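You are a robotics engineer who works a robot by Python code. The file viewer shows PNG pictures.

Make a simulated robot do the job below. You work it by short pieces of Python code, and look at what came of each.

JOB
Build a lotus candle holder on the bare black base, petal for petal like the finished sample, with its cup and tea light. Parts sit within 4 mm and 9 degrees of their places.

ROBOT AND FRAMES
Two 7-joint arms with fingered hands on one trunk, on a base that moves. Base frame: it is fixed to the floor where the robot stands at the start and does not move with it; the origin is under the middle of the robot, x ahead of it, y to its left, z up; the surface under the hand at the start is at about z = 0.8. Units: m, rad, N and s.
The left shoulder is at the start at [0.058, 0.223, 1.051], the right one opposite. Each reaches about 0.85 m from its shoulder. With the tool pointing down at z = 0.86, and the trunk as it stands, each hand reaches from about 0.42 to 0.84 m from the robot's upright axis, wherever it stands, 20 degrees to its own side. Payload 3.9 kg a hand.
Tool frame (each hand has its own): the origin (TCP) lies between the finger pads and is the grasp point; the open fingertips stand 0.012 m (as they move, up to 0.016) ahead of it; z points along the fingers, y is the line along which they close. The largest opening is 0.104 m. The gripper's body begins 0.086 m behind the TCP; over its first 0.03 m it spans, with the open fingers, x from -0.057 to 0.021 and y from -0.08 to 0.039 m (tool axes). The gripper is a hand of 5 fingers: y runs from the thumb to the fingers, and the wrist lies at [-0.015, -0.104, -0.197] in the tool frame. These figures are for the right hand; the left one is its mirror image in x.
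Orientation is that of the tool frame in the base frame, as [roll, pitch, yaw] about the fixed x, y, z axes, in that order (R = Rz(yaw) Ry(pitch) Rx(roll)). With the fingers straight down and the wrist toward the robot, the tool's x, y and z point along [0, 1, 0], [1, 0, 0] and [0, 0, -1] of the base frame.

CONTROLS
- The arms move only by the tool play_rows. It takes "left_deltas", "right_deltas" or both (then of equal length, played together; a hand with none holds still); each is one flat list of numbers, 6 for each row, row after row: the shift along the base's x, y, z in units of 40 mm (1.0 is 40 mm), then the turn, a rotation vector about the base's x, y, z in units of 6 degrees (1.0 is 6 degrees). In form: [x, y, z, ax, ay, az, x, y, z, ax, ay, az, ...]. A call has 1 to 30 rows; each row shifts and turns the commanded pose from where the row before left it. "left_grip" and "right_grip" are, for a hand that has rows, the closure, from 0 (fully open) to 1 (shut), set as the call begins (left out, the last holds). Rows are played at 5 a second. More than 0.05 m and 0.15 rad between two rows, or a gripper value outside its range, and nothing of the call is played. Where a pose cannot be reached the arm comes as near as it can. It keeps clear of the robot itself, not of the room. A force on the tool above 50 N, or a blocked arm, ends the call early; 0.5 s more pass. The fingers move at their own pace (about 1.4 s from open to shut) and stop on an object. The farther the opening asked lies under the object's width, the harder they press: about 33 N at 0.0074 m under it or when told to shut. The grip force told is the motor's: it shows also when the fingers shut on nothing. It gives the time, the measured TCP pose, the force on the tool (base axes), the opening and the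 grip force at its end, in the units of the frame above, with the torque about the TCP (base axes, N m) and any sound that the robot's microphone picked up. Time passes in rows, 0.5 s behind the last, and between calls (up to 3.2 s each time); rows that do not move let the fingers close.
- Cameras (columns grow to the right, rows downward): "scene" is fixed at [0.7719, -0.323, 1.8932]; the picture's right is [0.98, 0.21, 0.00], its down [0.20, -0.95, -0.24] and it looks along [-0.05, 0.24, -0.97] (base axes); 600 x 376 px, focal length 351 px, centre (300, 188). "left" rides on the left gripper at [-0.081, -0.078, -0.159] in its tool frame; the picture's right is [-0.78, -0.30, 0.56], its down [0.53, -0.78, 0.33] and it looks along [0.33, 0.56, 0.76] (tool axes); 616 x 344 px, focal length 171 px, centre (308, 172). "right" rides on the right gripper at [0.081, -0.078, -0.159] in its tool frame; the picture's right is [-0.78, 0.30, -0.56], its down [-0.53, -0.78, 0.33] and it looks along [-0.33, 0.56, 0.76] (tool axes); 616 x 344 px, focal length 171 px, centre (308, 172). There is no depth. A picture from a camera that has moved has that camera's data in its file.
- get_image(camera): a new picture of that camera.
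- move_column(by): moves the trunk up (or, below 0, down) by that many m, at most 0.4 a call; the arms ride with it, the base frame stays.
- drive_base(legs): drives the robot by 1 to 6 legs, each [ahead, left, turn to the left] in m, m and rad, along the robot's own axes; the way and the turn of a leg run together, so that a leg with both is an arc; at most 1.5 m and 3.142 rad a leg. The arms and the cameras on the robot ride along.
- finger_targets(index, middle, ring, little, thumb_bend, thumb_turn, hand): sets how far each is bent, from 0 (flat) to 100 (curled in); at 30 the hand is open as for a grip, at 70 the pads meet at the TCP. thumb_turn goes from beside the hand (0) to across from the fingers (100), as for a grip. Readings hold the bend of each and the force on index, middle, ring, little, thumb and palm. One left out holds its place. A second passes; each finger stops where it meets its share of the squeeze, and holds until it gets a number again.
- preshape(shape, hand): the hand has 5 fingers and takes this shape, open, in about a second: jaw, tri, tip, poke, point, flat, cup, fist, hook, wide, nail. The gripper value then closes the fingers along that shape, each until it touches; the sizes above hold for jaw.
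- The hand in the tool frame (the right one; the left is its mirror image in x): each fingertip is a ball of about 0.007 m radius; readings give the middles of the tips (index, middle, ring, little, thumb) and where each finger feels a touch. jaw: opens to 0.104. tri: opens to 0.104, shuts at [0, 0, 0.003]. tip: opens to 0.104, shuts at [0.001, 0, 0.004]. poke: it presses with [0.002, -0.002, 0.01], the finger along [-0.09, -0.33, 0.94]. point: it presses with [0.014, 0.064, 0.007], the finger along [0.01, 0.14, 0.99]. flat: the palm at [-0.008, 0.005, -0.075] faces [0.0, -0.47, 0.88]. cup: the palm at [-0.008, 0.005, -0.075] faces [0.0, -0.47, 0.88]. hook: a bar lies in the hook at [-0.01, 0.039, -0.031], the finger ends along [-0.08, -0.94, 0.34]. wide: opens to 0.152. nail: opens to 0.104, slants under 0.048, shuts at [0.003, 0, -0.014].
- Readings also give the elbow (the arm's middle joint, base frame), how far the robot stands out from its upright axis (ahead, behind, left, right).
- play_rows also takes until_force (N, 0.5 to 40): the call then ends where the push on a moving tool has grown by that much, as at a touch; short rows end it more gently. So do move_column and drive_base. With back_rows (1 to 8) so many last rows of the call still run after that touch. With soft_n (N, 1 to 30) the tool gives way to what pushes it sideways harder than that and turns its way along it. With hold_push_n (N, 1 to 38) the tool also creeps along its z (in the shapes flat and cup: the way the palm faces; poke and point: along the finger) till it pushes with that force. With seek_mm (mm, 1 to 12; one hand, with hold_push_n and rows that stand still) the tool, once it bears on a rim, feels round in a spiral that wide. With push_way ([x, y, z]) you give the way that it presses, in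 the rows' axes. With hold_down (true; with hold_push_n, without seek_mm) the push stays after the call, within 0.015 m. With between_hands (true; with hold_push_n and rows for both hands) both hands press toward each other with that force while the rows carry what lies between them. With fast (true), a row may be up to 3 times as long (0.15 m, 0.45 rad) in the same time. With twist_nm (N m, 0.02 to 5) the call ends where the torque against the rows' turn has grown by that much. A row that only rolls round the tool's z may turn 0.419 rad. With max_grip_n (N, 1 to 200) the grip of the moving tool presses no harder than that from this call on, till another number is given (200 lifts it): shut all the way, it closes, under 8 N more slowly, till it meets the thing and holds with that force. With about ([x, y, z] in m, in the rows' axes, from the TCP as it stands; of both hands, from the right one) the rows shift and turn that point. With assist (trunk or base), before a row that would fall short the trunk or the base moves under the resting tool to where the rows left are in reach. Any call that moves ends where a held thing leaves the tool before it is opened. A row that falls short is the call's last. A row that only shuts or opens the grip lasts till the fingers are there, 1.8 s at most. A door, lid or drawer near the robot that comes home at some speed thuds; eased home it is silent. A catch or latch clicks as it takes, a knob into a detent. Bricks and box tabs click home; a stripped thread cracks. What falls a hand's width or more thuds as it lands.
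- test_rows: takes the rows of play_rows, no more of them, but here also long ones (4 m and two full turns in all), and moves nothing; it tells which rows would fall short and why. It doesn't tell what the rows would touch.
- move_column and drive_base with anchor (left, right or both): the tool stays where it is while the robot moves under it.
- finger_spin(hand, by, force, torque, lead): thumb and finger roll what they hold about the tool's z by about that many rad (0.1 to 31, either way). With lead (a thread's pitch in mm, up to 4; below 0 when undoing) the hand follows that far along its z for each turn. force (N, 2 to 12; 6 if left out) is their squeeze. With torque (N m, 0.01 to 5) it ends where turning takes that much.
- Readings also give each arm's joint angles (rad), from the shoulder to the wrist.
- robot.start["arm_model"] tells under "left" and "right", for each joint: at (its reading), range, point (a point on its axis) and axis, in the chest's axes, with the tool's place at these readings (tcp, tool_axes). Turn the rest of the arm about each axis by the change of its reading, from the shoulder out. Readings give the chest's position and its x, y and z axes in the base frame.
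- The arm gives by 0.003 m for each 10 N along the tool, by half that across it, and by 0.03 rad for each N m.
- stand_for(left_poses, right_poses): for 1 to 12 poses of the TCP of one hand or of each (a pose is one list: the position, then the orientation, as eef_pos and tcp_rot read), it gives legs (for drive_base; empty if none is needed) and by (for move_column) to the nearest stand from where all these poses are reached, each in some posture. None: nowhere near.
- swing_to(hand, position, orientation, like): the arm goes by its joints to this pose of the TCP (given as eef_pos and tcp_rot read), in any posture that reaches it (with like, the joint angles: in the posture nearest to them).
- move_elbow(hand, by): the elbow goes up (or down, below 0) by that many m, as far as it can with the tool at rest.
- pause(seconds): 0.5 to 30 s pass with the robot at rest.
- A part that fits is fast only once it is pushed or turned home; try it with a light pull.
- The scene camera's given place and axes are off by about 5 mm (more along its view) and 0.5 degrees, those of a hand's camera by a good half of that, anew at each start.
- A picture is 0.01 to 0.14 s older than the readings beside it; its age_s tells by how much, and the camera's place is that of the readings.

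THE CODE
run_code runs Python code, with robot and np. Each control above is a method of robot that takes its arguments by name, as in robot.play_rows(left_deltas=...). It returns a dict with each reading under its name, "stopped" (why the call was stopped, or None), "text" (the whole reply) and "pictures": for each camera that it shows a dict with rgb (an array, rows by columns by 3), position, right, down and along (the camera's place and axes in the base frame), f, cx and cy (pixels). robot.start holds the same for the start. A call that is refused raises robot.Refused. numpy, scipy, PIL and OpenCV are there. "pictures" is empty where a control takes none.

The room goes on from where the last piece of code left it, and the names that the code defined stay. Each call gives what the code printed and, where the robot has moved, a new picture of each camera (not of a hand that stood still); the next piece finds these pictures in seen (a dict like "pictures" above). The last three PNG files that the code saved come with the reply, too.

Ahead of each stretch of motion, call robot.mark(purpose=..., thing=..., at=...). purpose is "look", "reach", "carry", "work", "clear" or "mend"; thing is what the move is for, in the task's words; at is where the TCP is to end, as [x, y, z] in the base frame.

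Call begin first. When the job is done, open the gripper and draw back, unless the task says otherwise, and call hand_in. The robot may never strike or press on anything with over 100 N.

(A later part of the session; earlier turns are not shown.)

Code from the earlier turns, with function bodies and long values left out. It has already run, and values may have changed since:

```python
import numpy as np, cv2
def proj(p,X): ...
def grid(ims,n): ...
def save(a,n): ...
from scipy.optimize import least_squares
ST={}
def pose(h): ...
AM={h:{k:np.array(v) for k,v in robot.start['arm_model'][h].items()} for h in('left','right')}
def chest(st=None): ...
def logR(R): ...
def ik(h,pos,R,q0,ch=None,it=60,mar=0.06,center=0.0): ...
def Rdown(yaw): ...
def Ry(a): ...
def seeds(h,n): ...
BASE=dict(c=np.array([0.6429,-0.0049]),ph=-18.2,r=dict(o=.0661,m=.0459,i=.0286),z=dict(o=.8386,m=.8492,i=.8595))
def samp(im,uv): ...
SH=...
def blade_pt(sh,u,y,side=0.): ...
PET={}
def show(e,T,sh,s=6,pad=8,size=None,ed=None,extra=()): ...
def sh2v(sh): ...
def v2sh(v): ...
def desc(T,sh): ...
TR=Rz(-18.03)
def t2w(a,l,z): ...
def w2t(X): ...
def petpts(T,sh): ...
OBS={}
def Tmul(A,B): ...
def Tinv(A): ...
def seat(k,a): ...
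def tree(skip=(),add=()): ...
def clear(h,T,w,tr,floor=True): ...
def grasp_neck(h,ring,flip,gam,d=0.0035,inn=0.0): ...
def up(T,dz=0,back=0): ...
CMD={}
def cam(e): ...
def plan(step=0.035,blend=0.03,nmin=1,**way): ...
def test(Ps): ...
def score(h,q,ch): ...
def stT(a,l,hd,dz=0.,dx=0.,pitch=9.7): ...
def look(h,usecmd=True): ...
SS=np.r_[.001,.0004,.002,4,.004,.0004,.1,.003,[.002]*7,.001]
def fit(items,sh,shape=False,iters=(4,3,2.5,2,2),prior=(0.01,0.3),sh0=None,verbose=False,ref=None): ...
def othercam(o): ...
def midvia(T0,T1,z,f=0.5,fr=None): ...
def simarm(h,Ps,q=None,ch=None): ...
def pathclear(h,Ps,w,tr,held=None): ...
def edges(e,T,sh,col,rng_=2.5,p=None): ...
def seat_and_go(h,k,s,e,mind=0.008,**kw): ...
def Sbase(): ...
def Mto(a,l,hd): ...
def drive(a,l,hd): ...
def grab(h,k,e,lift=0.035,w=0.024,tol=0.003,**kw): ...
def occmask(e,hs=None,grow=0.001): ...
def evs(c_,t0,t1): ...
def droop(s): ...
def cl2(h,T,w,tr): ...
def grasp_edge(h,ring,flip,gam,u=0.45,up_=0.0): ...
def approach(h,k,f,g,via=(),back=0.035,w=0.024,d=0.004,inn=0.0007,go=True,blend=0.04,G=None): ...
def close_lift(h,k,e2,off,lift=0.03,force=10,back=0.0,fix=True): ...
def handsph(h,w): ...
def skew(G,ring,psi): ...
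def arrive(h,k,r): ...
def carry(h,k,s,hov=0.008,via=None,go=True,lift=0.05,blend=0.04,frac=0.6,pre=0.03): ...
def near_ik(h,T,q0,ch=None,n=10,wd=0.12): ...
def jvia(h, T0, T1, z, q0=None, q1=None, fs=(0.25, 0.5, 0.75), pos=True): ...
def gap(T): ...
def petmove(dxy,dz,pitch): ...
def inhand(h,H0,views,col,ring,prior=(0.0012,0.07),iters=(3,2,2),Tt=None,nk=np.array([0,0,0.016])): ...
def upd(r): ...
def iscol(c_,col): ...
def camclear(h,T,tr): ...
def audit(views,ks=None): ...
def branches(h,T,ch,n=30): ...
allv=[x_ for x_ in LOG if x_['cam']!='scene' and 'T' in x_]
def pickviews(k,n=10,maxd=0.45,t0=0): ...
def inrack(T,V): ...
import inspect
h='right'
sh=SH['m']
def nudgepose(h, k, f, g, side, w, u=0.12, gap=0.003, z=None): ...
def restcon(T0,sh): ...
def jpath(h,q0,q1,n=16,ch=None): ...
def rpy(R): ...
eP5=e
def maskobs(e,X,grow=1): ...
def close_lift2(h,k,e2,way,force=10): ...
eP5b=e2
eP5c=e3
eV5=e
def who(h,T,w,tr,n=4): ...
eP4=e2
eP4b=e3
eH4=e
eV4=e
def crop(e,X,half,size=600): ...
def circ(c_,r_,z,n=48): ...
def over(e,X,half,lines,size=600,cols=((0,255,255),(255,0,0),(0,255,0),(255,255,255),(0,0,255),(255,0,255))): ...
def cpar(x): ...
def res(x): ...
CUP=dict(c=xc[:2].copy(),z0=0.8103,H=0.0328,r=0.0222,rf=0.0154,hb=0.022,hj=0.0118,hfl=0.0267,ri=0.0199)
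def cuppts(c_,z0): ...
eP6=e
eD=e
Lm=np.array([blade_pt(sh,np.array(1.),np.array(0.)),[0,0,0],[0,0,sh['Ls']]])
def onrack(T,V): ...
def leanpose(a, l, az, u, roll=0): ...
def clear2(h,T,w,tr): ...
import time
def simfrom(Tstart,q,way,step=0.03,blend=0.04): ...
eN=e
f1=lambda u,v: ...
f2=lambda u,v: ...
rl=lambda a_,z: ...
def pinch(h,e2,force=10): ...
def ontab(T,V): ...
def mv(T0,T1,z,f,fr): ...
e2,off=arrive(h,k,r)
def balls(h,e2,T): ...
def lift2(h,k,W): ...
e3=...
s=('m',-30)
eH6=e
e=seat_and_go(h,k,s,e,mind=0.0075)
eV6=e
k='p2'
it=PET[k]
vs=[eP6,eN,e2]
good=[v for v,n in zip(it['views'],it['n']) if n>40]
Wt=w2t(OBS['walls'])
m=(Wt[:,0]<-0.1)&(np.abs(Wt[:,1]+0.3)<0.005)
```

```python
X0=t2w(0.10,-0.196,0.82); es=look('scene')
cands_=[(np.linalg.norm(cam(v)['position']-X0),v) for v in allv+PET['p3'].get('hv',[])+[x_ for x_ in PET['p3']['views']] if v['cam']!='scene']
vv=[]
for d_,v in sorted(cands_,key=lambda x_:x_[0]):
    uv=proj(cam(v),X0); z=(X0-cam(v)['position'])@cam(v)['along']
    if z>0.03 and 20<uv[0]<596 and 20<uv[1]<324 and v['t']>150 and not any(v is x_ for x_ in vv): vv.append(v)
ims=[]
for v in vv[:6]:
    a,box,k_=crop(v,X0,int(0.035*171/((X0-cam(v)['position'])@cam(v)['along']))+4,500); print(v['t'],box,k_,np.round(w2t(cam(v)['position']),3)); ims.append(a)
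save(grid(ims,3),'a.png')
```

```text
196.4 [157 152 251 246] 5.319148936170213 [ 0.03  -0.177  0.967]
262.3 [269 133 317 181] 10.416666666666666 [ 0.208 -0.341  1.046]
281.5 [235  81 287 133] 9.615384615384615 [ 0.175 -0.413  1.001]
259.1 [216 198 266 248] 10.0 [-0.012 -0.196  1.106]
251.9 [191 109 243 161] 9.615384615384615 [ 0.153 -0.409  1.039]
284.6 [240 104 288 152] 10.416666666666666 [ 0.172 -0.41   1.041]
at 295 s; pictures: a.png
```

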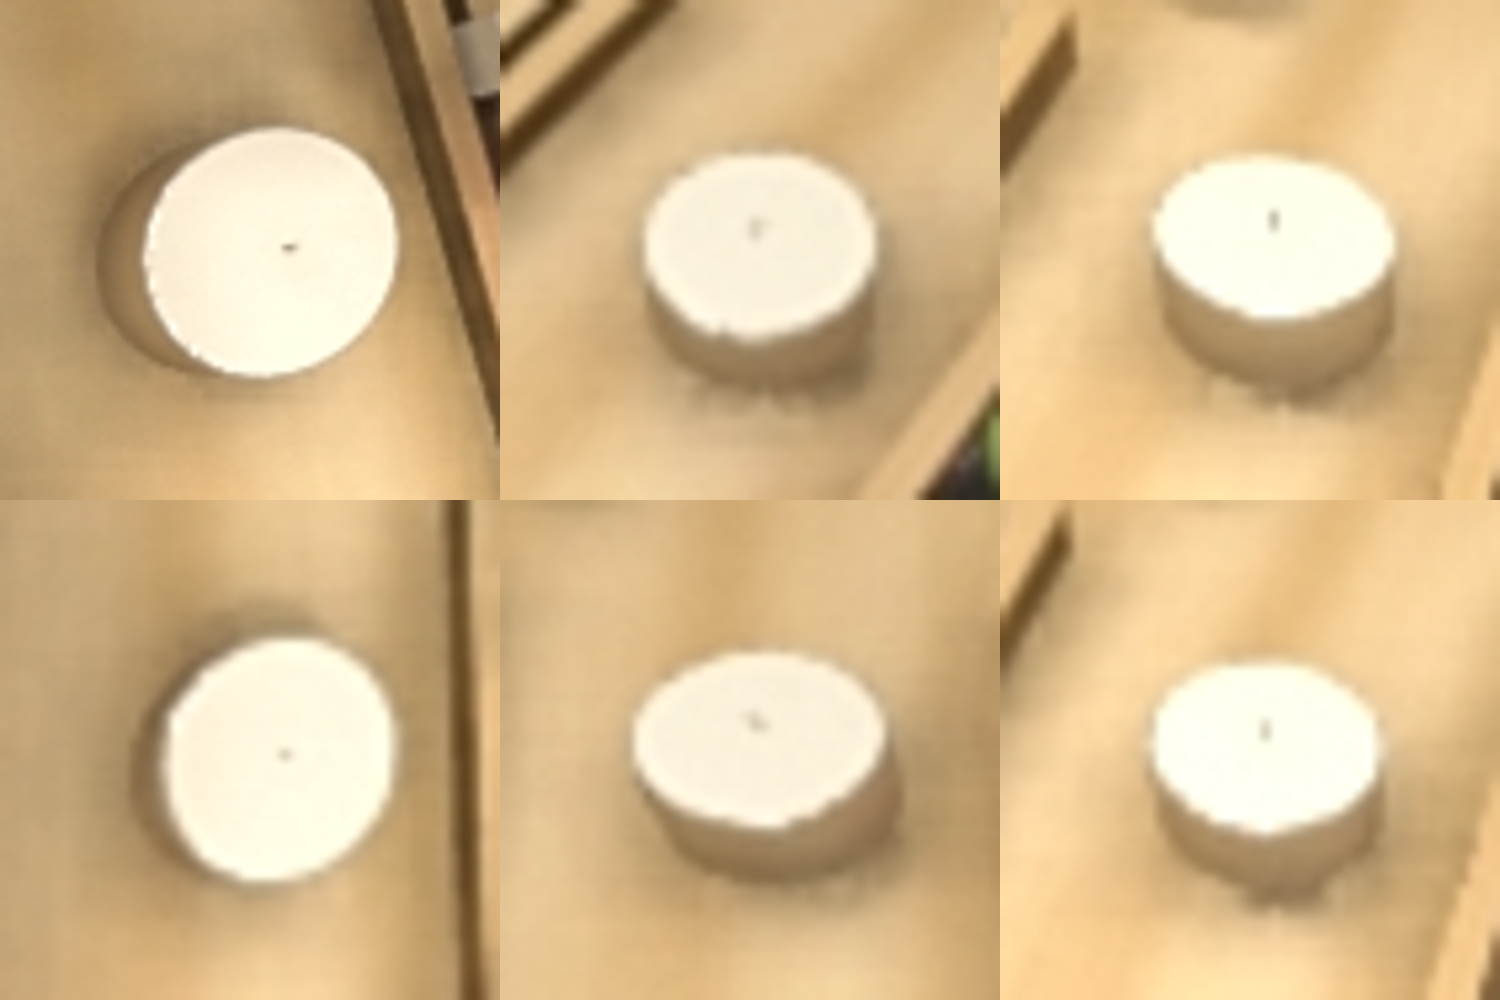

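```python
def ringedges(v,c_,r_,z,isin,rng_=3,n=48):
    p=cam(v); X=circ(c_,r_,z,n)[:-1]; uv=proj(p,X); tg=np.roll(uv,-1,0)-np.roll(uv,1,0); nn=np.stack([tg[:,1],-tg[:,0]],1); nn/=np.linalg.norm(nn,axis=1)[:,None]
    if ((uv-uv.mean(0))*nn).sum()<0: nn=-nn
    s_=np.arange(-rng_-1.5,rng_+1.51,0.25); f=p['rgb'].astype(np.float32); Q=uv[:,None]+s_[None,:,None]*nn[:,None]; prof=np.stack([samp(f[...,c],Q) for c in range(3)],-1); out=[]
    val=isin(prof)
    for j in range(n):
        g=val[j,:-4]-val[j,4:]; m=g[4:-4].argmax()+4
        if g[m]<12: continue
        w_=np.maximum(g[m-4:m+5]-0.4*g[m],0); sx=(w_*s_[m-2:m+7]).sum()/w_.sum(); u_=uv[j]+nn[j]*sx
        if v.get('occ') is not None and samp(v['occ'],u_[None])[0]>0.01: continue
        out.append((j,*u_,*nn[j]))
    return np.array(out)
def fitring(views,x0,isin,ref=None,prior=(0.003,0.002,0.003),n=48,iters=(3,2,1.5),so=0.5):
    x=np.array(x0,float)
    for rg in iters:
        E=[(v,ringedges(v,x[:2],x[2],x[3],isin,rg,n)) for v in views]; E=[(v,ed) for v,ed in E if len(ed)>4]
        def res(y):
            X=circ(y[:2],y[2],y[3],n); out=[(y[:2]-x0[:2])/prior[0],[(y[2]-x0[2])/prior[1],(y[3]-x0[3])/prior[2]]]
            for j,(v,ed) in enumerate(E):
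                o=y[4+3*j:7+3*j]; out+=[(((proj(cam(v),X[ed[:,0].astype(int)])+o[:2]-ed[:,1:3])*ed[:,3:5]).sum(1)+o[2])/0.4,o/([0.05,0.05,0.25] if v is ref else [so,so,0.25])]
            return np.concatenate(out)
        s_=least_squares(res,np.r_[x,np.zeros(3*len(E))],loss='soft_l1',x_scale='jac'); x=s_.x[:4]
    print(' ring',np.round(w2t(np.r_[x[:2],x[3]]),4),'r %.4f'%x[2],[len(ed) for v,ed in E],'rms %.2f'%np.sqrt(np.mean(s_.fun**2)),s_.x[4:].reshape(-1,3).round(2).tolist()); return x
white=lambda P:P[...,2]
xt=fitring(vv[:6],np.r_[X0[:2],0.019,0.827],white)
TEA=dict(c=xt[:2].copy(),r=xt[2],top=xt[3],z0=0.8103)
save(grid([over(v,X0,int(0.035*171/((X0-cam(v)['position'])@cam(v)['along']))+4,[circ(xt[:2],xt[2],xt[3]),circ(xt[:2],xt[2],0.8103)],500) for v in vv[:6]],3),'a.png')
```

```text
ring [ 0.1022 -0.1962  0.8246] r 0.0183 [48, 48, 48, 48, 48, 48] rms 0.53 [[0.29, 0.11, 0.36], [-0.06, -0.12, 0.11], [0.58, -0.47, 0.21], [-0.05, -0.14, 0.24], [0.18, -0.19, 0.13], [-0.08, 0.12, 0.21]]
at 295 s; pictures: a.png
```

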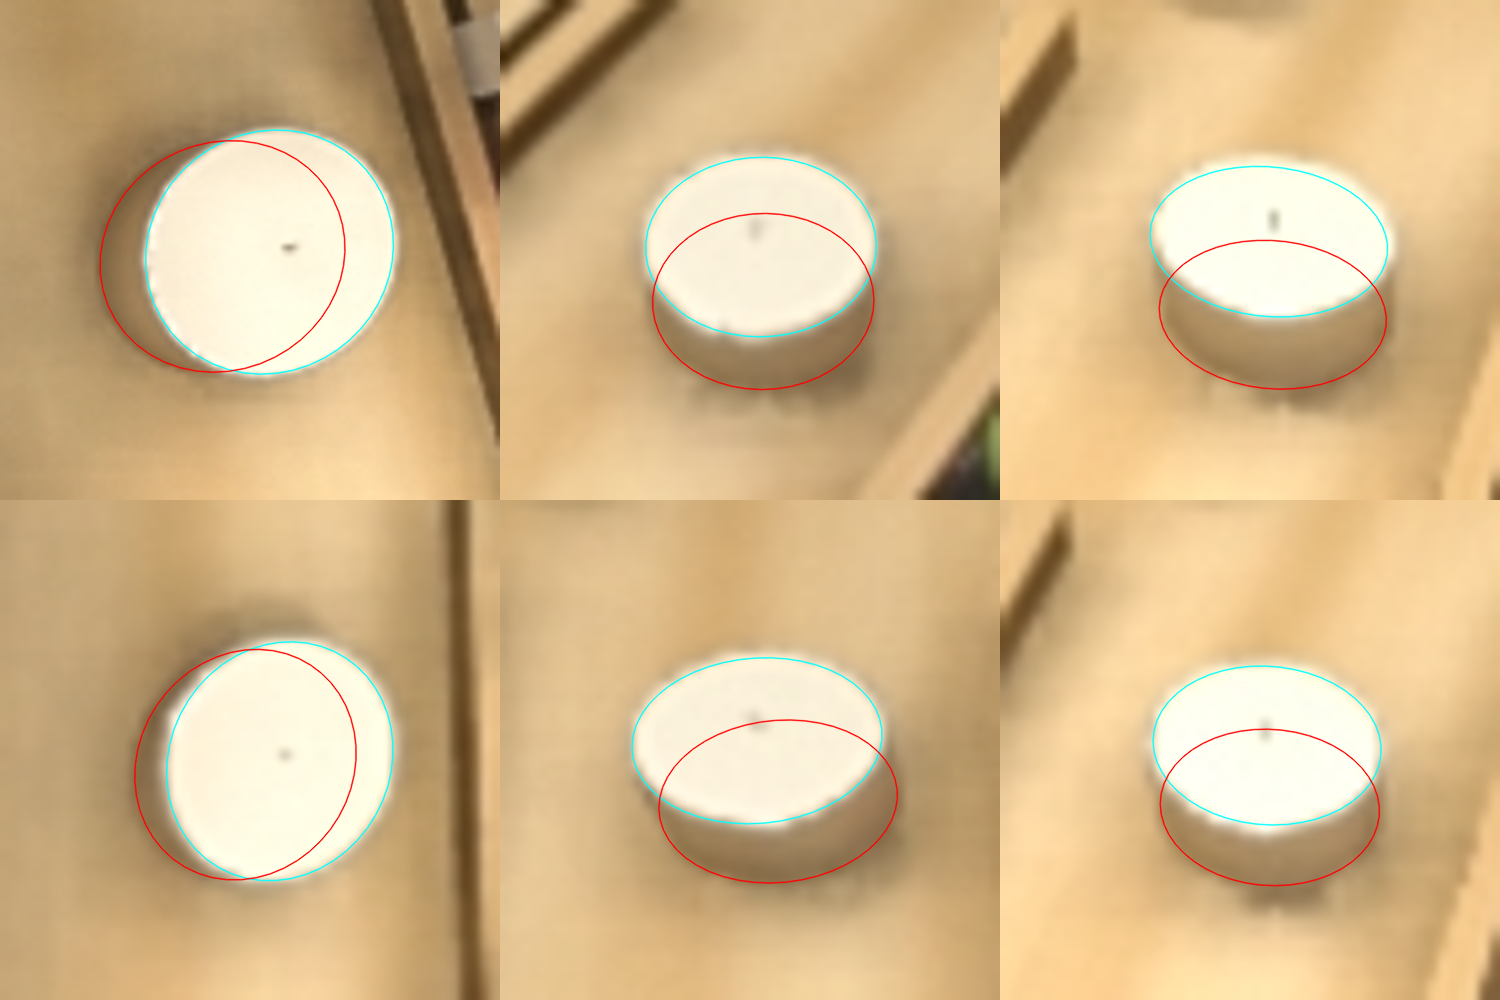

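```python
TEA['r']=0.0185; TEA['H']=0.0146
def teapts(c_,z0): return np.vstack([circ(c_,TEA['r'],z0+z,60) for z in np.linspace(0,TEA['H'],8)]+[circ(c_,r_,z0+TEA['H'],60) for r_ in np.linspace(0.002,0.017,8)]+[circ(c_,0.0005,z0+TEA['H']+z,4) for z in(0.002,0.004,0.006)])
OBS['tea']=teapts(TEA['c'],TEA['z0'])
for v in PET['p3']['views']+PET['p3']['hv']+PET['p6']['views']+[eP4,eP4b]:
    if v['cam']!='scene' and v not in (eP4,eP4b) if False else v['cam']!='scene' and not any(v is x_ for x_ in allv+[eP4,eP4b]): allv.append(v)
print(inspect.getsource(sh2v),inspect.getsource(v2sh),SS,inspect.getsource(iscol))
for k2 in ('w2','w3','y1','y2','y3','w1'):
    i2=PET[k2]; print(k2,desc(i2['T'],SH['i']),i2.get('con'),[(v['cam'][0],v['t']) for v in i2['views']],i2.get('n'))
    print('   new',[(v['cam'][0],v['t']) for v in pickviews(k2,n=8,maxd=0.4,t0=186)])
```

```text
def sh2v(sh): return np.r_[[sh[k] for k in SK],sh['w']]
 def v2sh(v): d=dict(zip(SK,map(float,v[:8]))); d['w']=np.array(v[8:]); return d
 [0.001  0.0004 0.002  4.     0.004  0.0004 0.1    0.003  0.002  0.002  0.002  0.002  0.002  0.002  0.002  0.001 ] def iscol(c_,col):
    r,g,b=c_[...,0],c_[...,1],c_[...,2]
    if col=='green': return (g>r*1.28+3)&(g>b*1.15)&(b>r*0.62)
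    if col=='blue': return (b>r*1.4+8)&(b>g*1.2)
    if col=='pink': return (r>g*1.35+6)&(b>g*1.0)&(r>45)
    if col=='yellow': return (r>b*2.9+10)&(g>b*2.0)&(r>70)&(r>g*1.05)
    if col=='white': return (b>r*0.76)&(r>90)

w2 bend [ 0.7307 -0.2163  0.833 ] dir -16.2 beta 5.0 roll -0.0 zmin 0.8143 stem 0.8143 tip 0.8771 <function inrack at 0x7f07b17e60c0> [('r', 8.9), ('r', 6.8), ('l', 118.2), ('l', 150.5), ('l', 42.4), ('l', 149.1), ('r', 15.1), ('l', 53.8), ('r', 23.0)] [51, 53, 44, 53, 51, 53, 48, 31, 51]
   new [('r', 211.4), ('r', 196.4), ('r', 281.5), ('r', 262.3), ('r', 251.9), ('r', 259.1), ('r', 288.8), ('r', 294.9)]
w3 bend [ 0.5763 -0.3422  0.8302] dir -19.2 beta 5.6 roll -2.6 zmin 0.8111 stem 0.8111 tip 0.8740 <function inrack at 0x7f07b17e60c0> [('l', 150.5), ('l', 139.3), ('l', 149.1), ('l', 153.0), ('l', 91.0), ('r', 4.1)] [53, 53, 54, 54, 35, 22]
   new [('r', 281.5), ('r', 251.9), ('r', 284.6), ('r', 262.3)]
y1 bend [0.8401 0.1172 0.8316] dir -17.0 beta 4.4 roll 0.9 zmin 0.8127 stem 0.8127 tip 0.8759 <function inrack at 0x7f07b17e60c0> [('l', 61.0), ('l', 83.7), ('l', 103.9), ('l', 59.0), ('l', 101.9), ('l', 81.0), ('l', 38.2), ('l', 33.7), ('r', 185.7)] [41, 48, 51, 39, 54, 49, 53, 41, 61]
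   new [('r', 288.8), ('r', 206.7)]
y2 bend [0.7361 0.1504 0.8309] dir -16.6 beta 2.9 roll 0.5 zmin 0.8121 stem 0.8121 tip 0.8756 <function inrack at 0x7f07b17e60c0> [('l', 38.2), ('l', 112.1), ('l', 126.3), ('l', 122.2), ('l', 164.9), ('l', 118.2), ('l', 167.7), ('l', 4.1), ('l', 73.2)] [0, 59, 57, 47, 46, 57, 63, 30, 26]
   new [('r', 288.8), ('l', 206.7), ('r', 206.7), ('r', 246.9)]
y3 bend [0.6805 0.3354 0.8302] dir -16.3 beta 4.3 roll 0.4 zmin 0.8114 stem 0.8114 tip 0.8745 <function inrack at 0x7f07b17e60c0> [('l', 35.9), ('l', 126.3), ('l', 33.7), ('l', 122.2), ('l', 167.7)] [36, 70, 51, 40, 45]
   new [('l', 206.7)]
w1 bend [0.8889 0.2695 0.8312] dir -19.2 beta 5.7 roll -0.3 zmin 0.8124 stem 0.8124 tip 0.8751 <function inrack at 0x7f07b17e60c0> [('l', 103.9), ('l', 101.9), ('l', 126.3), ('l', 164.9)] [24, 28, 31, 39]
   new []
at 295 s; pictures: none, as the robot has not moved
```

```python
INN=('w2','w3','y1','y2','y3','w1')
for k2 in INN:
    i2=PET[k2]; i2['views']=list(i2['views'])+[v for v in pickviews(k2,n=8,maxd=0.4,t0=186) if not (k2=='w2' and v['t'] in(211.4,))]
PET['w2']['views']+= [v for v in allv if v['t'] in (191.5,192.8,189.2)][:2]
shi=dict(SH['i']); shi.update(ws=0.0127,ts=0.0029,Ls=0.0207,kv=0.0,tb=0.0013)
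for k2 in INN:
    i2=PET[k2]; i2['T']=(i2['T'][0]-i2['T'][1][:,2]*(0.0207-SH['i']['Ls']),i2['T'][1])
SS0=SS.copy(); SS=SS0.copy(); SS[:3]=[0.0002,0.0001,0.0004]; SS[6]=0.04
t0=time.time(); shi=fit([PET[k2] for k2 in INN],shi,shape=True,iters=(2.5,2),prior=(0.003,0.05),sh0=shi,verbose=True); SS=SS0; print(time.time()-t0)
SH['i']=shi
for k2 in INN: print(k2,desc(PET[k2]['T'],shi),np.round(w2t(PET[k2]['T'][0]),4),PET[k2]['n'])
ims=[]
for k2 in ('w2','w3','y2'):
    i2=PET[k2]; o=np.argsort([np.linalg.norm(cam(v)['position']-i2['T'][0])+(n<25) for v,n in zip(i2['views'],i2['n'])])[:4]
    ims+=[show(i2['views'][j],i2['T'],shi,size=350,pad=6,ed=edges(i2['views'][j],i2['T'],shi,i2['col'])) for j in o]
save(grid(ims,4),'a.png')
```

```text
rms 1.0273406423310203 {'ws': 0.0143, 'ts': 0.003, 'Ls': 0.0204, 'th': 17.0319, 'Lb': 0.0467, 'tb': 0.0013, 'kv': -0.0432, 'kl': -0.001, 'w': [0.0084, 0.0099, 0.0122, 0.0129, 0.0115, 0.0078, 0.004, 0.001]}
23.781158924102783
w2 bend [ 0.7308 -0.2172  0.8341] dir -16.7 beta 2.9 roll -1.6 zmin 0.8135 stem 0.8135 tip 0.8777 [ 0.1492 -0.1757  0.8138] [42, 55, 45, 54, 52, 54, 50, 33, 52, 50, 36, 30, 33, 0, 7, 5]
w3 bend [ 0.5765 -0.3402  0.8331] dir -17.5 beta 4.8 roll -3.5 zmin 0.8123 stem 0.8123 tip 0.8762 [ 0.0399 -0.3411  0.8129] [55, 54, 56, 56, 34, 25, 8, 2, 3, 0]
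y1 bend [0.8399 0.1167 0.8325] dir -16.6 beta 4.3 roll 0.6 zmin 0.8120 stem 0.8120 tip 0.8758 [0.1491 0.1763 0.8122] [45, 47, 49, 40, 55, 48, 47, 39, 60, 24, 46]
y2 bend [0.7361 0.1502 0.832 ] dir -16.5 beta 2.5 roll 1.0 zmin 0.8114 stem 0.8114 tip 0.8758 [0.0406 0.1761 0.8116] [0, 60, 57, 48, 45, 61, 65, 31, 28, 55, 67, 54, 0]
y3 bend [0.6804 0.3356 0.8316] dir -16.2 beta 4.2 roll 0.4 zmin 0.8111 stem 0.8111 tip 0.8749 [-0.0703  0.335   0.8113] [40, 68, 48, 53, 44, 44]
w1 bend [0.8886 0.2692 0.8329] dir -18.6 beta 5.8 roll -0.6 zmin 0.8124 stem 0.8124 tip 0.8756 [0.1477 0.336  0.8126] [27, 27, 31, 39]
at 295 s; pictures: a.png
```

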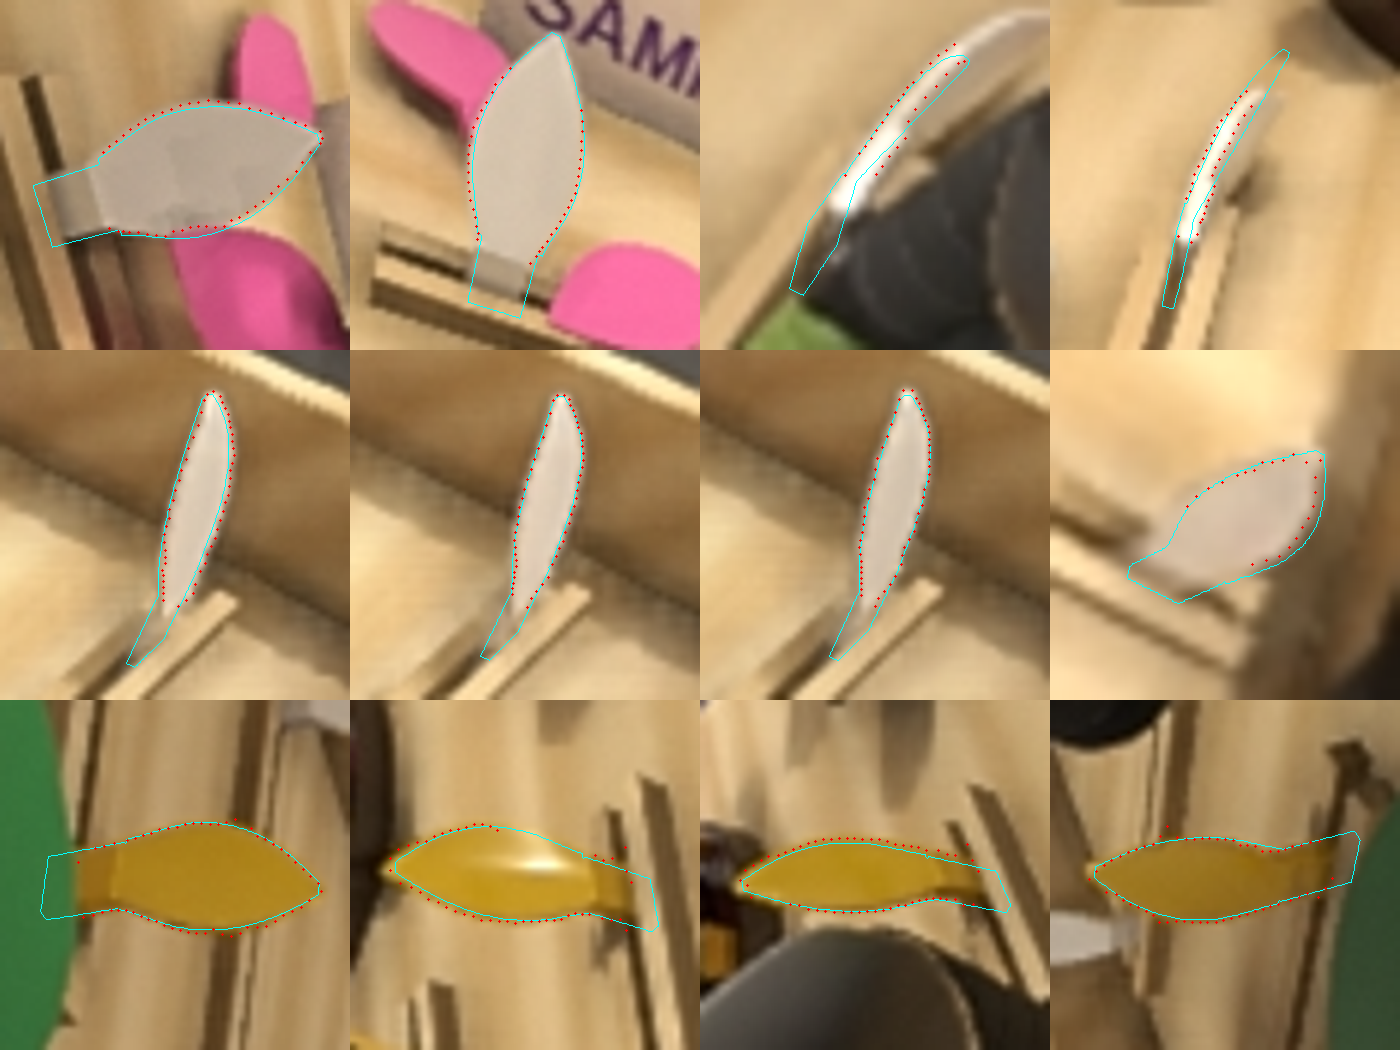

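```python
def grasp_face(flip,roll,u=0.6):
    shi=SH['i']; P=blade_pt(shi,np.array(u),np.array(0.)); d=blade_pt(shi,np.array(u+.05),np.array(0.))-blade_pt(shi,np.array(u-.05),np.array(0.)); d/=np.linalg.norm(d)
    n=np.cross([0,1.,0],d); z=-d; y=n*(1 if flip==1 else -1); R=np.stack([np.cross(y,z),y,z],1)@Ry(roll)
    return P-0.0035*R[:,2],R
CEN=np.array(BASE['c']); ZF=0.847
fin=[('cupC',cuppts(CEN,ZF)),('teaC',teapts(CEN,ZF+CUP['hfl']))]+[('p2C',petpts(droop(('m',-90)),sh))]
angs=(0,60,120,180,-120,-60)
trF=tree(['cup','tea','p2']+list(INN),fin+[('i%d'%a_,petpts(droop(('i',a_)),SH['i'])) for a_ in angs[1:]])
for u in (0.5,0.6,0.7):
  for f in (1,0):
    print(u,f,'pinch z %.4f'%(seat('i',0)[0]+seat('i',0)[1]@grasp_face(f,0,u)[0])[2],[ (roll,cl2('right',Tmul(seat('i',0),grasp_face(f,roll,u)),0.012,trF)) for roll in(-30,-15,0,15,30)])
for k2 in INN:
    tr=tree([k2]); print(k2,[(hh[0],f,roll,round(clear(hh,Tmul(PET[k2]['T'],grasp_face(f,roll)),0.02,tr)[0]*1000)) for hh in('right','left') for f in(1,0) for roll in(-25,0,25)])
```

```text
0.5 1 pinch z 0.8952 [(-30, '  0 teaC    5 p4    '), (-15, '  0 teaC   10 p4    '), (0, ' -0 teaC   13 teaC  '), (15, '  0 teaC    4 p6    '), (30, '  0 teaC   -5 p6    ')]
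0.5 0 pinch z 0.8952 [(-30, '  0 teaC    7 p6    '), (-15, '  0 teaC   11 p6    '), (0, ' -0 teaC   14 p6    '), (15, '  0 teaC    7 i60   '), (30, '  0 teaC   -1 i60   ')]
0.6 1 pinch z 0.8996 [(-30, '  5 teaC    8 p4    '), (-15, '  5 teaC   12 p4    '), (0, '  5 teaC   15 p4    '), (15, '  5 teaC    7 p6    '), (30, '  5 teaC   -2 p6    ')]
0.6 0 pinch z 0.8996 [(-30, '  5 teaC   10 p6    '), (-15, '  5 teaC   14 p6    '), (0, '  5 teaC   16 p6    '), (15, '  5 teaC   12 i60   '), (30, '  5 teaC    3 i60   ')]
0.7 1 pinch z 0.9040 [(-30, ' 10 teaC   11 p4    '), (-15, ' 10 teaC   15 p4    '), (0, '  9 teaC   18 p4    '), (15, ' 10 teaC   11 p6    '), (30, ' 10 teaC    1 p6    ')]
0.7 0 pinch z 0.9040 [(-30, ' 10 teaC   12 p6    '), (-15, ' 10 teaC   16 p6    '), (0, '  9 teaC   18 p6    '), (15, ' 10 teaC   17 i60   '), (30, ' 10 teaC    7 i60   ')]
w2 [('r', 1, -25, 28), ('r', 1, 0, 28), ('r', 1, 25, 28), ('r', 0, -25, 28), ('r', 0, 0, 28), ('r', 0, 25, 28), ('l', 1, -25, 22), ('l', 1, 0, 28), ('l', 1, 25, 28), ('l', 0, -25, 28), ('l', 0, 0, 28), ('l', 0, 25, 1)]
w3 [('r', 1, -25, 27), ('r', 1, 0, 27), ('r', 1, 25, 18), ('r', 0, -25, 27), ('r', 0, 0, 27), ('r', 0, 25, 27), ('l', 1, -25, 27), ('l', 1, 0, 27), ('l', 1, 25, 27), ('l', 0, -25, 27), ('l', 0, 0, 27), ('l', 0, 25, 27)]
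y1 [('r', 1, -25, 27), ('r', 1, 0, 18), ('r', 1, 25, -12), ('r', 0, -25, -7), ('r', 0, 0, 26), ('r', 0, 25, 27), ('l', 1, -25, 27), ('l', 1, 0, 26), ('l', 1, 25, 14), ('l', 0, -25, -2), ('l', 0, 0, 26), ('l', 0, 25, 27)]
y2 [('r', 1, -25, 27), ('r', 1, 0, 27), ('r', 1, 25, 4), ('r', 0, -25, 3), ('r', 0, 0, 27), ('r', 0, 25, 27), ('l', 1, -25, 27), ('l', 1, 0, 27), ('l', 1, 25, 27), ('l', 0, -25, 1), ('l', 0, 0, 27), ('l', 0, 25, 27)]
y3 [('r', 1, -25, 26), ('r', 1, 0, 26), ('r', 1, 25, 26), ('r', 0, -25, 26), ('r', 0, 0, 26), ('r', 0, 25, 26), ('l', 1, -25, 15), ('l', 1, 0, 26), ('l', 1, 25, 26), ('l', 0, -25, 26), ('l', 0, 0, 26), ('l', 0, 25, 26)]
w1 [('r', 1, -25, 26), ('r', 1, 0, 26), ('r', 1, 25, 26), ('r', 0, -25, 26), ('r', 0, 0, 26), ('r', 0, 25, 26), ('l', 1, -25, 14), ('l', 1, 0, 26), ('l', 1, 25, 26), ('l', 0, -25, 26), ('l', 0, 0, 26), ('l', 0, 25, 26)]
at 295 s; pictures: none, as the robot has not moved
```

```python
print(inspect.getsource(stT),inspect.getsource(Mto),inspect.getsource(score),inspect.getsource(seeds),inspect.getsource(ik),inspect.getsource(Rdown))
t0=time.time(); B=branches('right',Tmul(seat('i',60),grasp_face(1,0,0.65)),chest(),n=12); print(time.time()-t0,[(round(s_,2),np.round(q,1).tolist()) for s_,q in B])
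print(np.round(chest()[0],3),np.round(chest()[1],2),np.round(stT(-0.44,-0.186,36.5)[0],3))
```

```text
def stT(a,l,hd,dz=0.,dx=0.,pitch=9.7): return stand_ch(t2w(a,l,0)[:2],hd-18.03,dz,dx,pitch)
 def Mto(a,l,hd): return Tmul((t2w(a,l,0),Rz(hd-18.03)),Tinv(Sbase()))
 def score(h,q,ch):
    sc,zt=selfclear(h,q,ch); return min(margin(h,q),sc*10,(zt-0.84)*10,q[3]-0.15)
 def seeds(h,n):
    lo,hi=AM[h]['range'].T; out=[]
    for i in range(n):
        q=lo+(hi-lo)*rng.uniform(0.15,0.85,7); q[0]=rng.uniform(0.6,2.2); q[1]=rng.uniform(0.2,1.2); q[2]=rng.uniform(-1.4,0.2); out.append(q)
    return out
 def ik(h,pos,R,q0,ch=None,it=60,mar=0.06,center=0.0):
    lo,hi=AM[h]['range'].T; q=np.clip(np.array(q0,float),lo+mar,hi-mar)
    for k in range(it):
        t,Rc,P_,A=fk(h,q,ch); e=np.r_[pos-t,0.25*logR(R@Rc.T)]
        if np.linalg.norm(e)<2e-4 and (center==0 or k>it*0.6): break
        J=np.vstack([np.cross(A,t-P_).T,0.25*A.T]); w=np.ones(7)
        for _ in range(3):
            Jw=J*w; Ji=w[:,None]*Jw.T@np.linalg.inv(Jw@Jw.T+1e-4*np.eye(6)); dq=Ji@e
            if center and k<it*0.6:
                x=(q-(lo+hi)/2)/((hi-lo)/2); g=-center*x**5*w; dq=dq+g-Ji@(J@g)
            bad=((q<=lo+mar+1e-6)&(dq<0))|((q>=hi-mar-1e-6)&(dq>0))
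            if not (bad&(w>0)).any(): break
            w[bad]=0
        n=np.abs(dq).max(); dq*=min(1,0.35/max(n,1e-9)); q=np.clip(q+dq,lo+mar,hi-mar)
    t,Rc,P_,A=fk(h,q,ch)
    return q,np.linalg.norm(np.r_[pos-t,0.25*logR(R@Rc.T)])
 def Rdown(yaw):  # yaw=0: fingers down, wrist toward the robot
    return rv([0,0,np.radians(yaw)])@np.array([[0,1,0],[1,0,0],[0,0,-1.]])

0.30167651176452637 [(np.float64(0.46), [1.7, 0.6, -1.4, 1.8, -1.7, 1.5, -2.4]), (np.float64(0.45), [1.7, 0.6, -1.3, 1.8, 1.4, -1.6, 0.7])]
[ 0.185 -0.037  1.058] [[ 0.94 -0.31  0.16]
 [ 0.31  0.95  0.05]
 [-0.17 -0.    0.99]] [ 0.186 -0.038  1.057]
at 295 s; pictures: none, as the robot has not moved
```

```python
def bestfam(h,T,ch,sd,neg=True):
    b=(-9,None); w_=T[0]+T[1]@np.array([-.015 if h=='right' else .015,-.1045,-.197])
    if np.linalg.norm(w_-(ch[0]+ch[1]@AM[h]['point'][1]))>0.635: return b
    for s0 in sd:
        q,er=ik(h,T[0],T[1],s0,ch,it=26,center=0.2)
        if er<1e-3 and (neg is None or (q[5]<0)==neg) and q[0]>0.5:
            sc=score(h,q,ch)
            if sc>b[0]: b=(sc,q)
    return b
SDN=[np.array(q) for q in([1.6,1.0,-1.5,1.8,1.4,-1.2,0.0],[2.2,0.3,-2.2,1.9,1.6,-1.7,1.6],[1.6,1.2,-1.5,1.3,2.3,-1.4,-1.0])]
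T2=(PET['p2']['T'][0]+TR@[-0.0105,-0.004,0],PET['p2']['T'][1]); G2=grasp_neck('right','m',1,38,d=0.003,inn=-0.0005)
def cupgrasp(c_,z,yaw): return np.r_[c_,z+0.0035],Rdown(yaw-18.03)
GF=grasp_face(1,0,0.65)
t0=time.time()
for a in(-0.44,-0.48):
  for l in(-0.16,-0.09,-0.02,0.05):
    for hd in(-15,0,10,22):
        ch=stT(a,l,hd); f=lambda T:bestfam('right',T,ch,SDN)[0]
        s1=f(Tmul(seat('m',-90),G2))
        if s1<0: continue
        print('%.2f %.2f %3d'%(a,l,hd),'p2 %.2f place %.2f'%(f(Tmul(T2,G2)),s1),'| cup',' '.join('%.2f'%f(cupgrasp(CUP['c'],0.838,y_)) for y_ in(-30,0,30)),'| w2 %.2f w3 %.2f'%(f(Tmul(PET['w2']['T'],GF)),f(Tmul(PET['w3']['T'],GF))),'| i',' '.join('%d:%.2f'%(a_,f(Tmul(seat('i',a_),GF))) for a_ in(-60,0,60,120)))
print(time.time()-t0)
```

```text
-0.44 -0.16  10 p2 -9.00 place 0.12 | cup 0.75 0.94 0.85 | w2 0.60 w3 0.53 | i -60:0.39 0:0.47 60:0.44 120:0.39
-0.44 -0.16  22 p2 -9.00 place 0.21 | cup 0.70 0.95 1.08 | w2 0.57 w3 0.38 | i -60:0.30 0:0.51 60:0.70 120:0.67
-0.44 -0.09   0 p2 0.22 place 0.15 | cup 0.68 0.71 0.38 | w2 0.62 w3 0.59 | i -60:0.41 0:0.46 60:0.42 120:0.38
-0.44 -0.09  10 p2 0.13 place 0.23 | cup 0.81 0.97 0.76 | w2 0.61 w3 0.53 | i -60:0.42 0:0.55 60:0.66 120:0.61
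-0.44 -0.09  22 p2 0.08 place 0.25 | cup 0.77 1.00 1.00 | w2 0.57 w3 0.40 | i -60:0.29 0:0.51 60:0.70 120:0.69
-0.44 -0.02 -15 p2 0.53 place 0.12 | cup -9.00 -9.00 -9.00 | w2 0.46 w3 0.64 | i -60:0.31 0:0.33 60:0.29 120:0.25
-0.44 -0.02   0 p2 0.37 place 0.25 | cup 0.63 0.60 -9.00 | w2 0.64 w3 0.59 | i -60:0.43 0:0.58 60:0.64 120:0.59
-0.44 -0.02  10 p2 0.30 place 0.28 | cup 0.85 0.88 0.57 | w2 0.62 w3 0.53 | i -60:0.41 0:0.55 60:0.73 120:0.66
-0.44 -0.02  22 p2 0.18 place 0.25 | cup 0.79 1.05 0.84 | w2 0.57 w3 0.48 | i -60:0.33 0:0.48 60:0.53 120:0.56
-0.44 0.05 -15 p2 0.71 place 0.26 | cup -9.00 -9.00 -9.00 | w2 0.60 w3 0.66 | i -60:0.44 0:0.53 60:0.49 120:0.45
-0.44 0.05   0 p2 0.56 place 0.31 | cup 0.48 0.34 -9.00 | w2 0.65 w3 0.61 | i -60:0.42 0:0.59 60:0.74 120:0.63
-0.44 0.05  10 p2 0.50 place 0.27 | cup 0.80 0.70 0.12 | w2 0.63 w3 0.54 | i -60:0.37 0:0.54 60:0.59 120:0.62
-0.44 0.05  22 p2 0.16 place 0.17 | cup 0.88 0.92 0.57 | w2 0.57 w3 0.57 | i -60:0.26 0:0.36 60:0.41 120:0.43
-0.48 -0.16  10 p2 0.14 place 0.15 | cup 0.65 0.72 0.47 | w2 0.61 w3 0.55 | i -60:0.36 0:0.45 60:0.42 120:0.36
-0.48 -0.16  22 p2 -9.00 place 0.21 | cup 0.77 0.99 0.83 | w2 0.59 w3 0.48 | i -60:0.37 0:0.52 60:0.70 120:0.63
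-0.48 -0.09   0 p2 0.34 place 0.16 | cup -0.02 0.14 -9.00 | w2 0.63 w3 0.60 | i -60:0.38 0:0.43 60:0.38 120:0.34
-0.48 -0.09  10 p2 0.25 place 0.26 | cup 0.66 0.67 0.30 | w2 0.62 w3 0.56 | i -60:0.39 0:0.56 60:0.64 120:0.59
-0.48 -0.09  22 p2 0.18 place 0.24 | cup 0.79 0.96 0.72 | w2 0.59 w3 0.47 | i -60:0.37 0:0.52 60:0.71 120:0.66
-0.48 -0.02 -15 p2 0.67 place 0.12 | cup -9.00 -9.00 -9.00 | w2 0.26 w3 0.64 | i -60:0.27 0:0.27 60:0.22 120:0.18
-0.48 -0.02   0 p2 0.48 place 0.30 | cup -9.00 -9.00 -9.00 | w2 0.64 w3 0.61 | i -60:0.41 0:0.59 60:0.60 120:0.55
-0.48 -0.02  10 p2 0.40 place 0.28 | cup 0.59 0.54 -9.00 | w2 0.63 w3 0.56 | i -60:0.39 0:0.56 60:0.72 120:0.62
-0.48 -0.02  22 p2 0.31 place 0.24 | cup 0.86 0.84 0.49 | w2 0.60 w3 0.49 | i -60:0.33 0:0.51 60:0.67 120:0.66
-0.48 0.05 -15 p2 0.84 place 0.28 | cup -9.00 -9.00 -9.00 | w2 0.38 w3 0.66 | i -60:0.42 0:0.47 60:0.42 120:0.38
-0.48 0.05   0 p2 0.67 place 0.32 | cup -9.00 -9.00 -9.00 | w2 0.66 w3 0.63 | i -60:0.41 0:0.60 60:0.72 120:0.58
-0.48 0.05  10 p2 0.60 place 0.27 | cup 0.41 0.20 -9.00 | w2 0.65 w3 0.57 | i -60:0.36 0:0.56 60:0.73 120:0.63
-0.48 0.05  22 p2 0.28 place 0.19 | cup 0.75 0.63 -9.00 | w2 0.60 w3 0.54 | i -60:0.26 0:0.49 60:0.55 120:0.57
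8.758484125137329
at 295 s; pictures: none, as the robot has not moved
```

```python
print(np.round(ST['left_joint angles'],2),np.round(w2t(pose('left')[0]),3))
def fmt(B): return ' '.join('%.2f%s'%(s_,np.round(q[3:],1).tolist()) for s_,q in B[:3] if s_>0.05) or '-'
for st in [(-0.44,0.05,5)]:
    ch=stT(*st)
    for hh in('left','right'):
        for f in(1,0):
            G=grasp_face(f,0,0.65)
            for k2 in (('y1','y2','y3','w1') if hh=='left' else ('y1','y2','w2','w3')): print(st,hh,f,k2,fmt(branches(hh,Tmul(PET[k2]['T'],G),ch,n=14)))
            for a_ in angs: print(st,hh,f,'i',a_,fmt(branches(hh,Tmul(seat('i',a_),G),ch,n=14)))
```

```text
[ 2.31  1.   -1.78  2.    1.45 -1.3   0.94] [-0.166  0.296  1.   ]
(-0.44, 0.05, 5) left 1 y1 0.68[1.1, 1.6, -1.3, 0.8] 0.57[1.1, -1.7, 1.4, -2.4] 0.15[1.1, 0.7, -1.9, 0.6]
(-0.44, 0.05, 5) left 1 y2 0.52[1.7, -1.7, 1.5, -2.0] 0.44[1.7, 1.3, -1.6, 1.1]
(-0.44, 0.05, 5) left 1 y3 0.35[2.2, 1.4, -1.6, 1.0] 0.35[2.2, -1.7, 1.6, -2.2]
(-0.44, 0.05, 5) left 1 w1 0.57[1.1, 1.8, -1.2, 0.4] 0.30[1.1, -1.7, 1.5, -2.7] 0.12[1.1, -0.7, -1.9, -0.5]
(-0.44, 0.05, 5) left 1 i 0 0.47[1.5, 1.5, -1.5, 1.4] 0.47[1.5, -1.7, 1.5, -1.8]
(-0.44, 0.05, 5) left 1 i 60 0.41[1.6, -1.3, 1.6, -0.7] 0.31[1.6, 1.7, -1.7, 2.4]
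(-0.44, 0.05, 5) left 1 i 120 0.35[1.5, -1.0, 1.7, 0.3]
(-0.44, 0.05, 5) left 1 i 180 0.38[1.4, 2.1, -1.6, -1.8] 0.37[1.4, -1.0, 1.6, 1.4]
(-0.44, 0.05, 5) left 1 i -120 0.38[1.4, -1.1, 1.3, 2.3] 0.37[1.4, 1.8, -1.5, -0.7]
(-0.44, 0.05, 5) left 1 i -60 0.43[1.4, 1.6, -1.3, 0.3] 0.15[1.4, -1.5, 1.3, -2.9]
(-0.44, 0.05, 5) left 0 y1 -
(-0.44, 0.05, 5) left 0 y2 -
(-0.44, 0.05, 5) left 0 y3 -
(-0.44, 0.05, 5) left 0 w1 -
(-0.44, 0.05, 5) left 0 i 0 -
(-0.44, 0.05, 5) left 0 i 60 0.70[1.3, -0.7, 1.3, 1.8] 0.62[1.3, -0.9, 1.4, 1.9] 0.59[1.3, 2.2, -1.4, -1.2]
(-0.44, 0.05, 5) left 0 i 120 0.34[2.2, 1.1, -1.0, 0.4] 0.34[2.2, -2.1, 0.9, -2.6] 0.20[2.2, -0.1, -0.2, 2.2]
(-0.44, 0.05, 5) left 0 i 180 -
(-0.44, 0.05, 5) left 0 i -120 -
(-0.44, 0.05, 5) left 0 i -60 -
(-0.44, 0.05, 5) right 1 y1 0.27[0.7, -1.7, 1.5, -2.2] 0.27[0.7, 1.3, -1.5, 0.9] 0.17[0.7, 0.6, -1.7, 0.8]
(-0.44, 0.05, 5) right 1 y2 0.47[1.4, -1.7, 1.5, -1.7] 0.41[1.4, 1.3, -1.6, 1.4]
(-0.44, 0.05, 5) right 1 w2 0.57[1.4, -1.6, 1.3, -2.4] 0.48[1.4, 1.3, -1.5, 0.7] 0.07[1.4, -0.8, -1.9, -0.6]
(-0.44, 0.05, 5) right 1 w3 0.56[1.7, 1.5, -1.4, 0.5] 0.34[1.7, -1.8, 1.6, -2.7] 0.13[1.7, -1.2, -1.8, -1.3]
(-0.44, 0.05, 5) right 1 i 0 0.62[1.9, -1.5, 1.3, -1.7] 0.50[1.9, 1.5, -1.5, 1.4]
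(-0.44, 0.05, 5) right 1 i 60 0.52[1.8, 1.5, -1.5, 0.3] 0.20[1.8, -1.6, 1.4, -2.8]
(-0.44, 0.05, 5) right 1 i 120 0.67[1.8, 2.2, -1.2, -0.8] 0.58[1.8, -1.2, 1.4, 2.4]
(-0.44, 0.05, 5) right 1 i 180 0.49[1.9, -1.0, 1.5, 1.4] 0.32[1.9, 2.0, -1.7, -1.7]
(-0.44, 0.05, 5) right 1 i -120 0.36[1.9, -1.1, 1.6, 0.3] 0.24[1.9, 2.0, -1.7, -2.8]
(-0.44, 0.05, 5) right 1 i -60 0.47[1.9, -1.4, 1.5, -0.7] 0.40[1.9, 1.7, -1.6, 2.4]
(-0.44, 0.05, 5) right 0 y1 -
(-0.44, 0.05, 5) right 0 y2 -
(-0.44, 0.05, 5) right 0 w2 -
(-0.44, 0.05, 5) right 0 w3 -
(-0.44, 0.05, 5) right 0 i 0 -
(-0.44, 0.05, 5) right 0 i 60 -
(-0.44, 0.05, 5) right 0 i 120 -
(-0.44, 0.05, 5) right 0 i 180 -
(-0.44, 0.05, 5) right 0 i -120 0.15[2.4, 1.3, -0.6, 0.3] 0.15[2.4, -1.8, 0.4, -2.7]
(-0.44, 0.05, 5) right 0 i -60 0.67[1.6, -0.6, 1.3, 1.8] 0.53[1.6, 2.3, -1.5, -1.2] 0.44[1.6, 2.4, -1.4, -1.3]
at 295 s; pictures: none, as the robot has not moved
```

```python
h='right'; k='p2'; it=PET[k]; sh=SH['m']; tr=tree([k]); STAND=(-0.44,0.05,5); ch=stT(*STAND)
for sft in ((0,0),(-0.007,-0.004),(-0.009,-0.004),(-0.011,-0.003)):
    T2=(it['T'][0]+TR@[*sft,0],it['T'][1]); print(sft,[ (g,cl2(h,Tmul(T2,grasp_neck(h,'m',1,g,d=0.003,inn=-0.0005)),0.02,tr)) for g in(36,40,44)],'tip l %.4f'%w2t(T2[0]+T2[1]@Lm[0])[1])
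for g in (38,42):
  for u in (0.04,0.08,0.12):
    Tn,dn=nudgepose(h,k,1,g,+1,0.034,u=u,z=0.8302); Te=(Tn[0]+dn*0.014,Tn[1]); print(g,u,cl2(h,Tn,0.034,tr),cl2(h,Te,0.034,tr),np.round(TR.T@dn,2),np.round(bestfam(h,Tn,ch,SDN)[1],2))
```

```text
(0, 0) [(36, ' -6 racks   8 walls '), (40, ' -6 racks   8 racks '), (44, ' -6 racks   9 racks ')] tip l -0.3810
(-0.007, -0.004) [(36, ' -5 racks   4 walls '), (40, ' -5 racks   8 walls '), (44, ' -5 racks   9 racks ')] tip l -0.3850
(-0.009, -0.004) [(36, ' -3 racks   4 walls '), (40, ' -3 racks   8 walls '), (44, ' -3 racks   9 racks ')] tip l -0.3850
(-0.011, -0.003) [(36, ' -1 racks   5 walls '), (40, ' -1 racks   8 racks '), (44, ' -1 racks   9 racks ')] tip l -0.3840
 shoulder [-0.0796 -0.3313  0.8249] half w 0.0092 ball [-0.0719 -0.3249  0.8302] finger index
38 0.04   0 racks   8 walls    1 racks   4 walls  [-0.77 -0.63  0.  ] [ 2.1   1.92 -1.93  1.96  2.04 -1.21 -0.54]
 shoulder [-0.0768 -0.332   0.8253] half w 0.0109 ball [-0.069  -0.3257  0.8302] finger index
38 0.08   0 racks   8 walls    0 racks   4 walls  [-0.77 -0.63  0.  ] [ 2.1   1.92 -1.93  1.95  2.04 -1.21 -0.54]
 shoulder [-0.074  -0.3328  0.8256] half w 0.0125 ball [-0.0662 -0.3264  0.8302] finger index
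38 0.12   0 racks   7 walls    0 racks   4 walls  [-0.77 -0.63  0.  ] [ 2.1   1.91 -1.93  1.94  2.05 -1.21 -0.54]
 shoulder [-0.0796 -0.3313  0.8249] half w 0.0092 ball [-0.0719 -0.3249  0.8302] finger index
42 0.04   0 racks  13 walls    1 racks   9 walls  [-0.77 -0.63  0.  ] [ 2.1   1.95 -1.91  2.01  1.97 -1.19 -0.52]
 shoulder [-0.0768 -0.332   0.8253] half w 0.0109 ball [-0.069  -0.3257  0.8302] finger index
42 0.08   0 racks  12 walls    0 racks   8 walls  [-0.77 -0.63  0.  ] [ 2.1   1.94 -1.91  2.    1.98 -1.19 -0.52]
 shoulder [-0.074  -0.3328  0.8256] half w 0.0125 ball [-0.0662 -0.3264  0.8302] finger index
42 0.12   0 racks  12 walls    0 racks   8 walls  [-0.77 -0.63  0.  ] [ 2.1   1.93 -1.91  1.99  1.98 -1.18 -0.53]
at 295 s; pictures: none, as the robot has not moved
```

```python
for g in (36,39,42): print(g,[np.round(x_,2) for x_ in bestfam(h,Tmul(seat('m',-90),grasp_neck(h,'m',1,g,d=0.003)),ch,SDN)],cl2(h,Tmul(seat('m',-90),grasp_neck(h,'m',1,g,d=0.003)),0.02,tr))
vs=[v for v in it['views'] if v['t'] in (42.4,137.3,146.6,6.8) and v['cam']!='scene']
ln=lambda a_,z:np.array([t2w(a_,l_,z) for l_ in np.linspace(-0.39,-0.25,5)])
save(grid([over(v,t2w(-0.1,-0.33,0.81),45,[ln(-0.11,0.81),ln(-0.12,0.81),ln(-0.13,0.81),ln(-0.081,0.821)],600) for v in vs[:4]],2),'a.png'); print([(v['cam'],v['t']) for v in vs])
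Tn,dn=nudgepose(h,k,1,40,+1,0.034,u=0.08,z=0.830)
M=Mto(*STAND); Tb=Tmul(Tinv(M),up(Tn,0.11)); print(w2t(Tb[0]))
T0=CMD[h]; print('turn',np.degrees(np.linalg.norm(logR(Tb[1]@T0[1].T))))
Ps=plan(blend=0.04,right=[up(T0,0.05),midvia(T0,Tb,0.97,0.5,0.5),Tb]); print(len(Ps[h]),test(Ps)); print(pathclear(h,Ps[h],0.034,tree()))
print('during drive',[round(clear(h,Tmul(Mto(-0.44,-0.186+0.236*f,36.5-31.5*f),Tb),0.034,tree())[0]*1000) for f in np.linspace(0,1,7)],[round(clear('left',Tmul(Mto(-0.44,-0.186+0.236*f,36.5-31.5*f),CMD['left']),0.024,tree())[0]*1000) for f in np.linspace(0,1,7)])
```

```text
36 [np.float64(0.3), array([ 2.22,  0.21, -2.11,  2.12,  1.3 , -1.7 ,  1.7 ])]   2 base    3 base  
39 [np.float64(0.29), array([ 2.23,  0.16, -2.13,  2.09,  1.32, -1.72,  1.69])]   2 base    3 base  
42 [np.float64(0.28), array([ 2.23,  0.12, -2.15,  2.07,  1.34, -1.73,  1.68])]   2 base    2 base  
[('right', 6.8), ('right', 42.4), ('left', 137.3), ('left', 146.6)]
 shoulder [-0.0768 -0.332   0.8253] half w 0.0109 ball [-0.069  -0.3257  0.83  ] finger index
[ 0.0656 -0.3359  0.9432]
turn 55.34582194599604
14 every row is in reach
hand 39 57 67 58 62 77 82 95 113 95 73 60 58 58 (p4)
  arm min 142 end 163 q [1.84, 1.87, -1.39, 1.94, 2.16, -1.39, -0.4] elbow z 1.048
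during drive [58, 57, 59, 68, 84, 85, 88] [154, 128, 115, 115, 115, 123, 136]
at 295 s; pictures: scene, a.png
```

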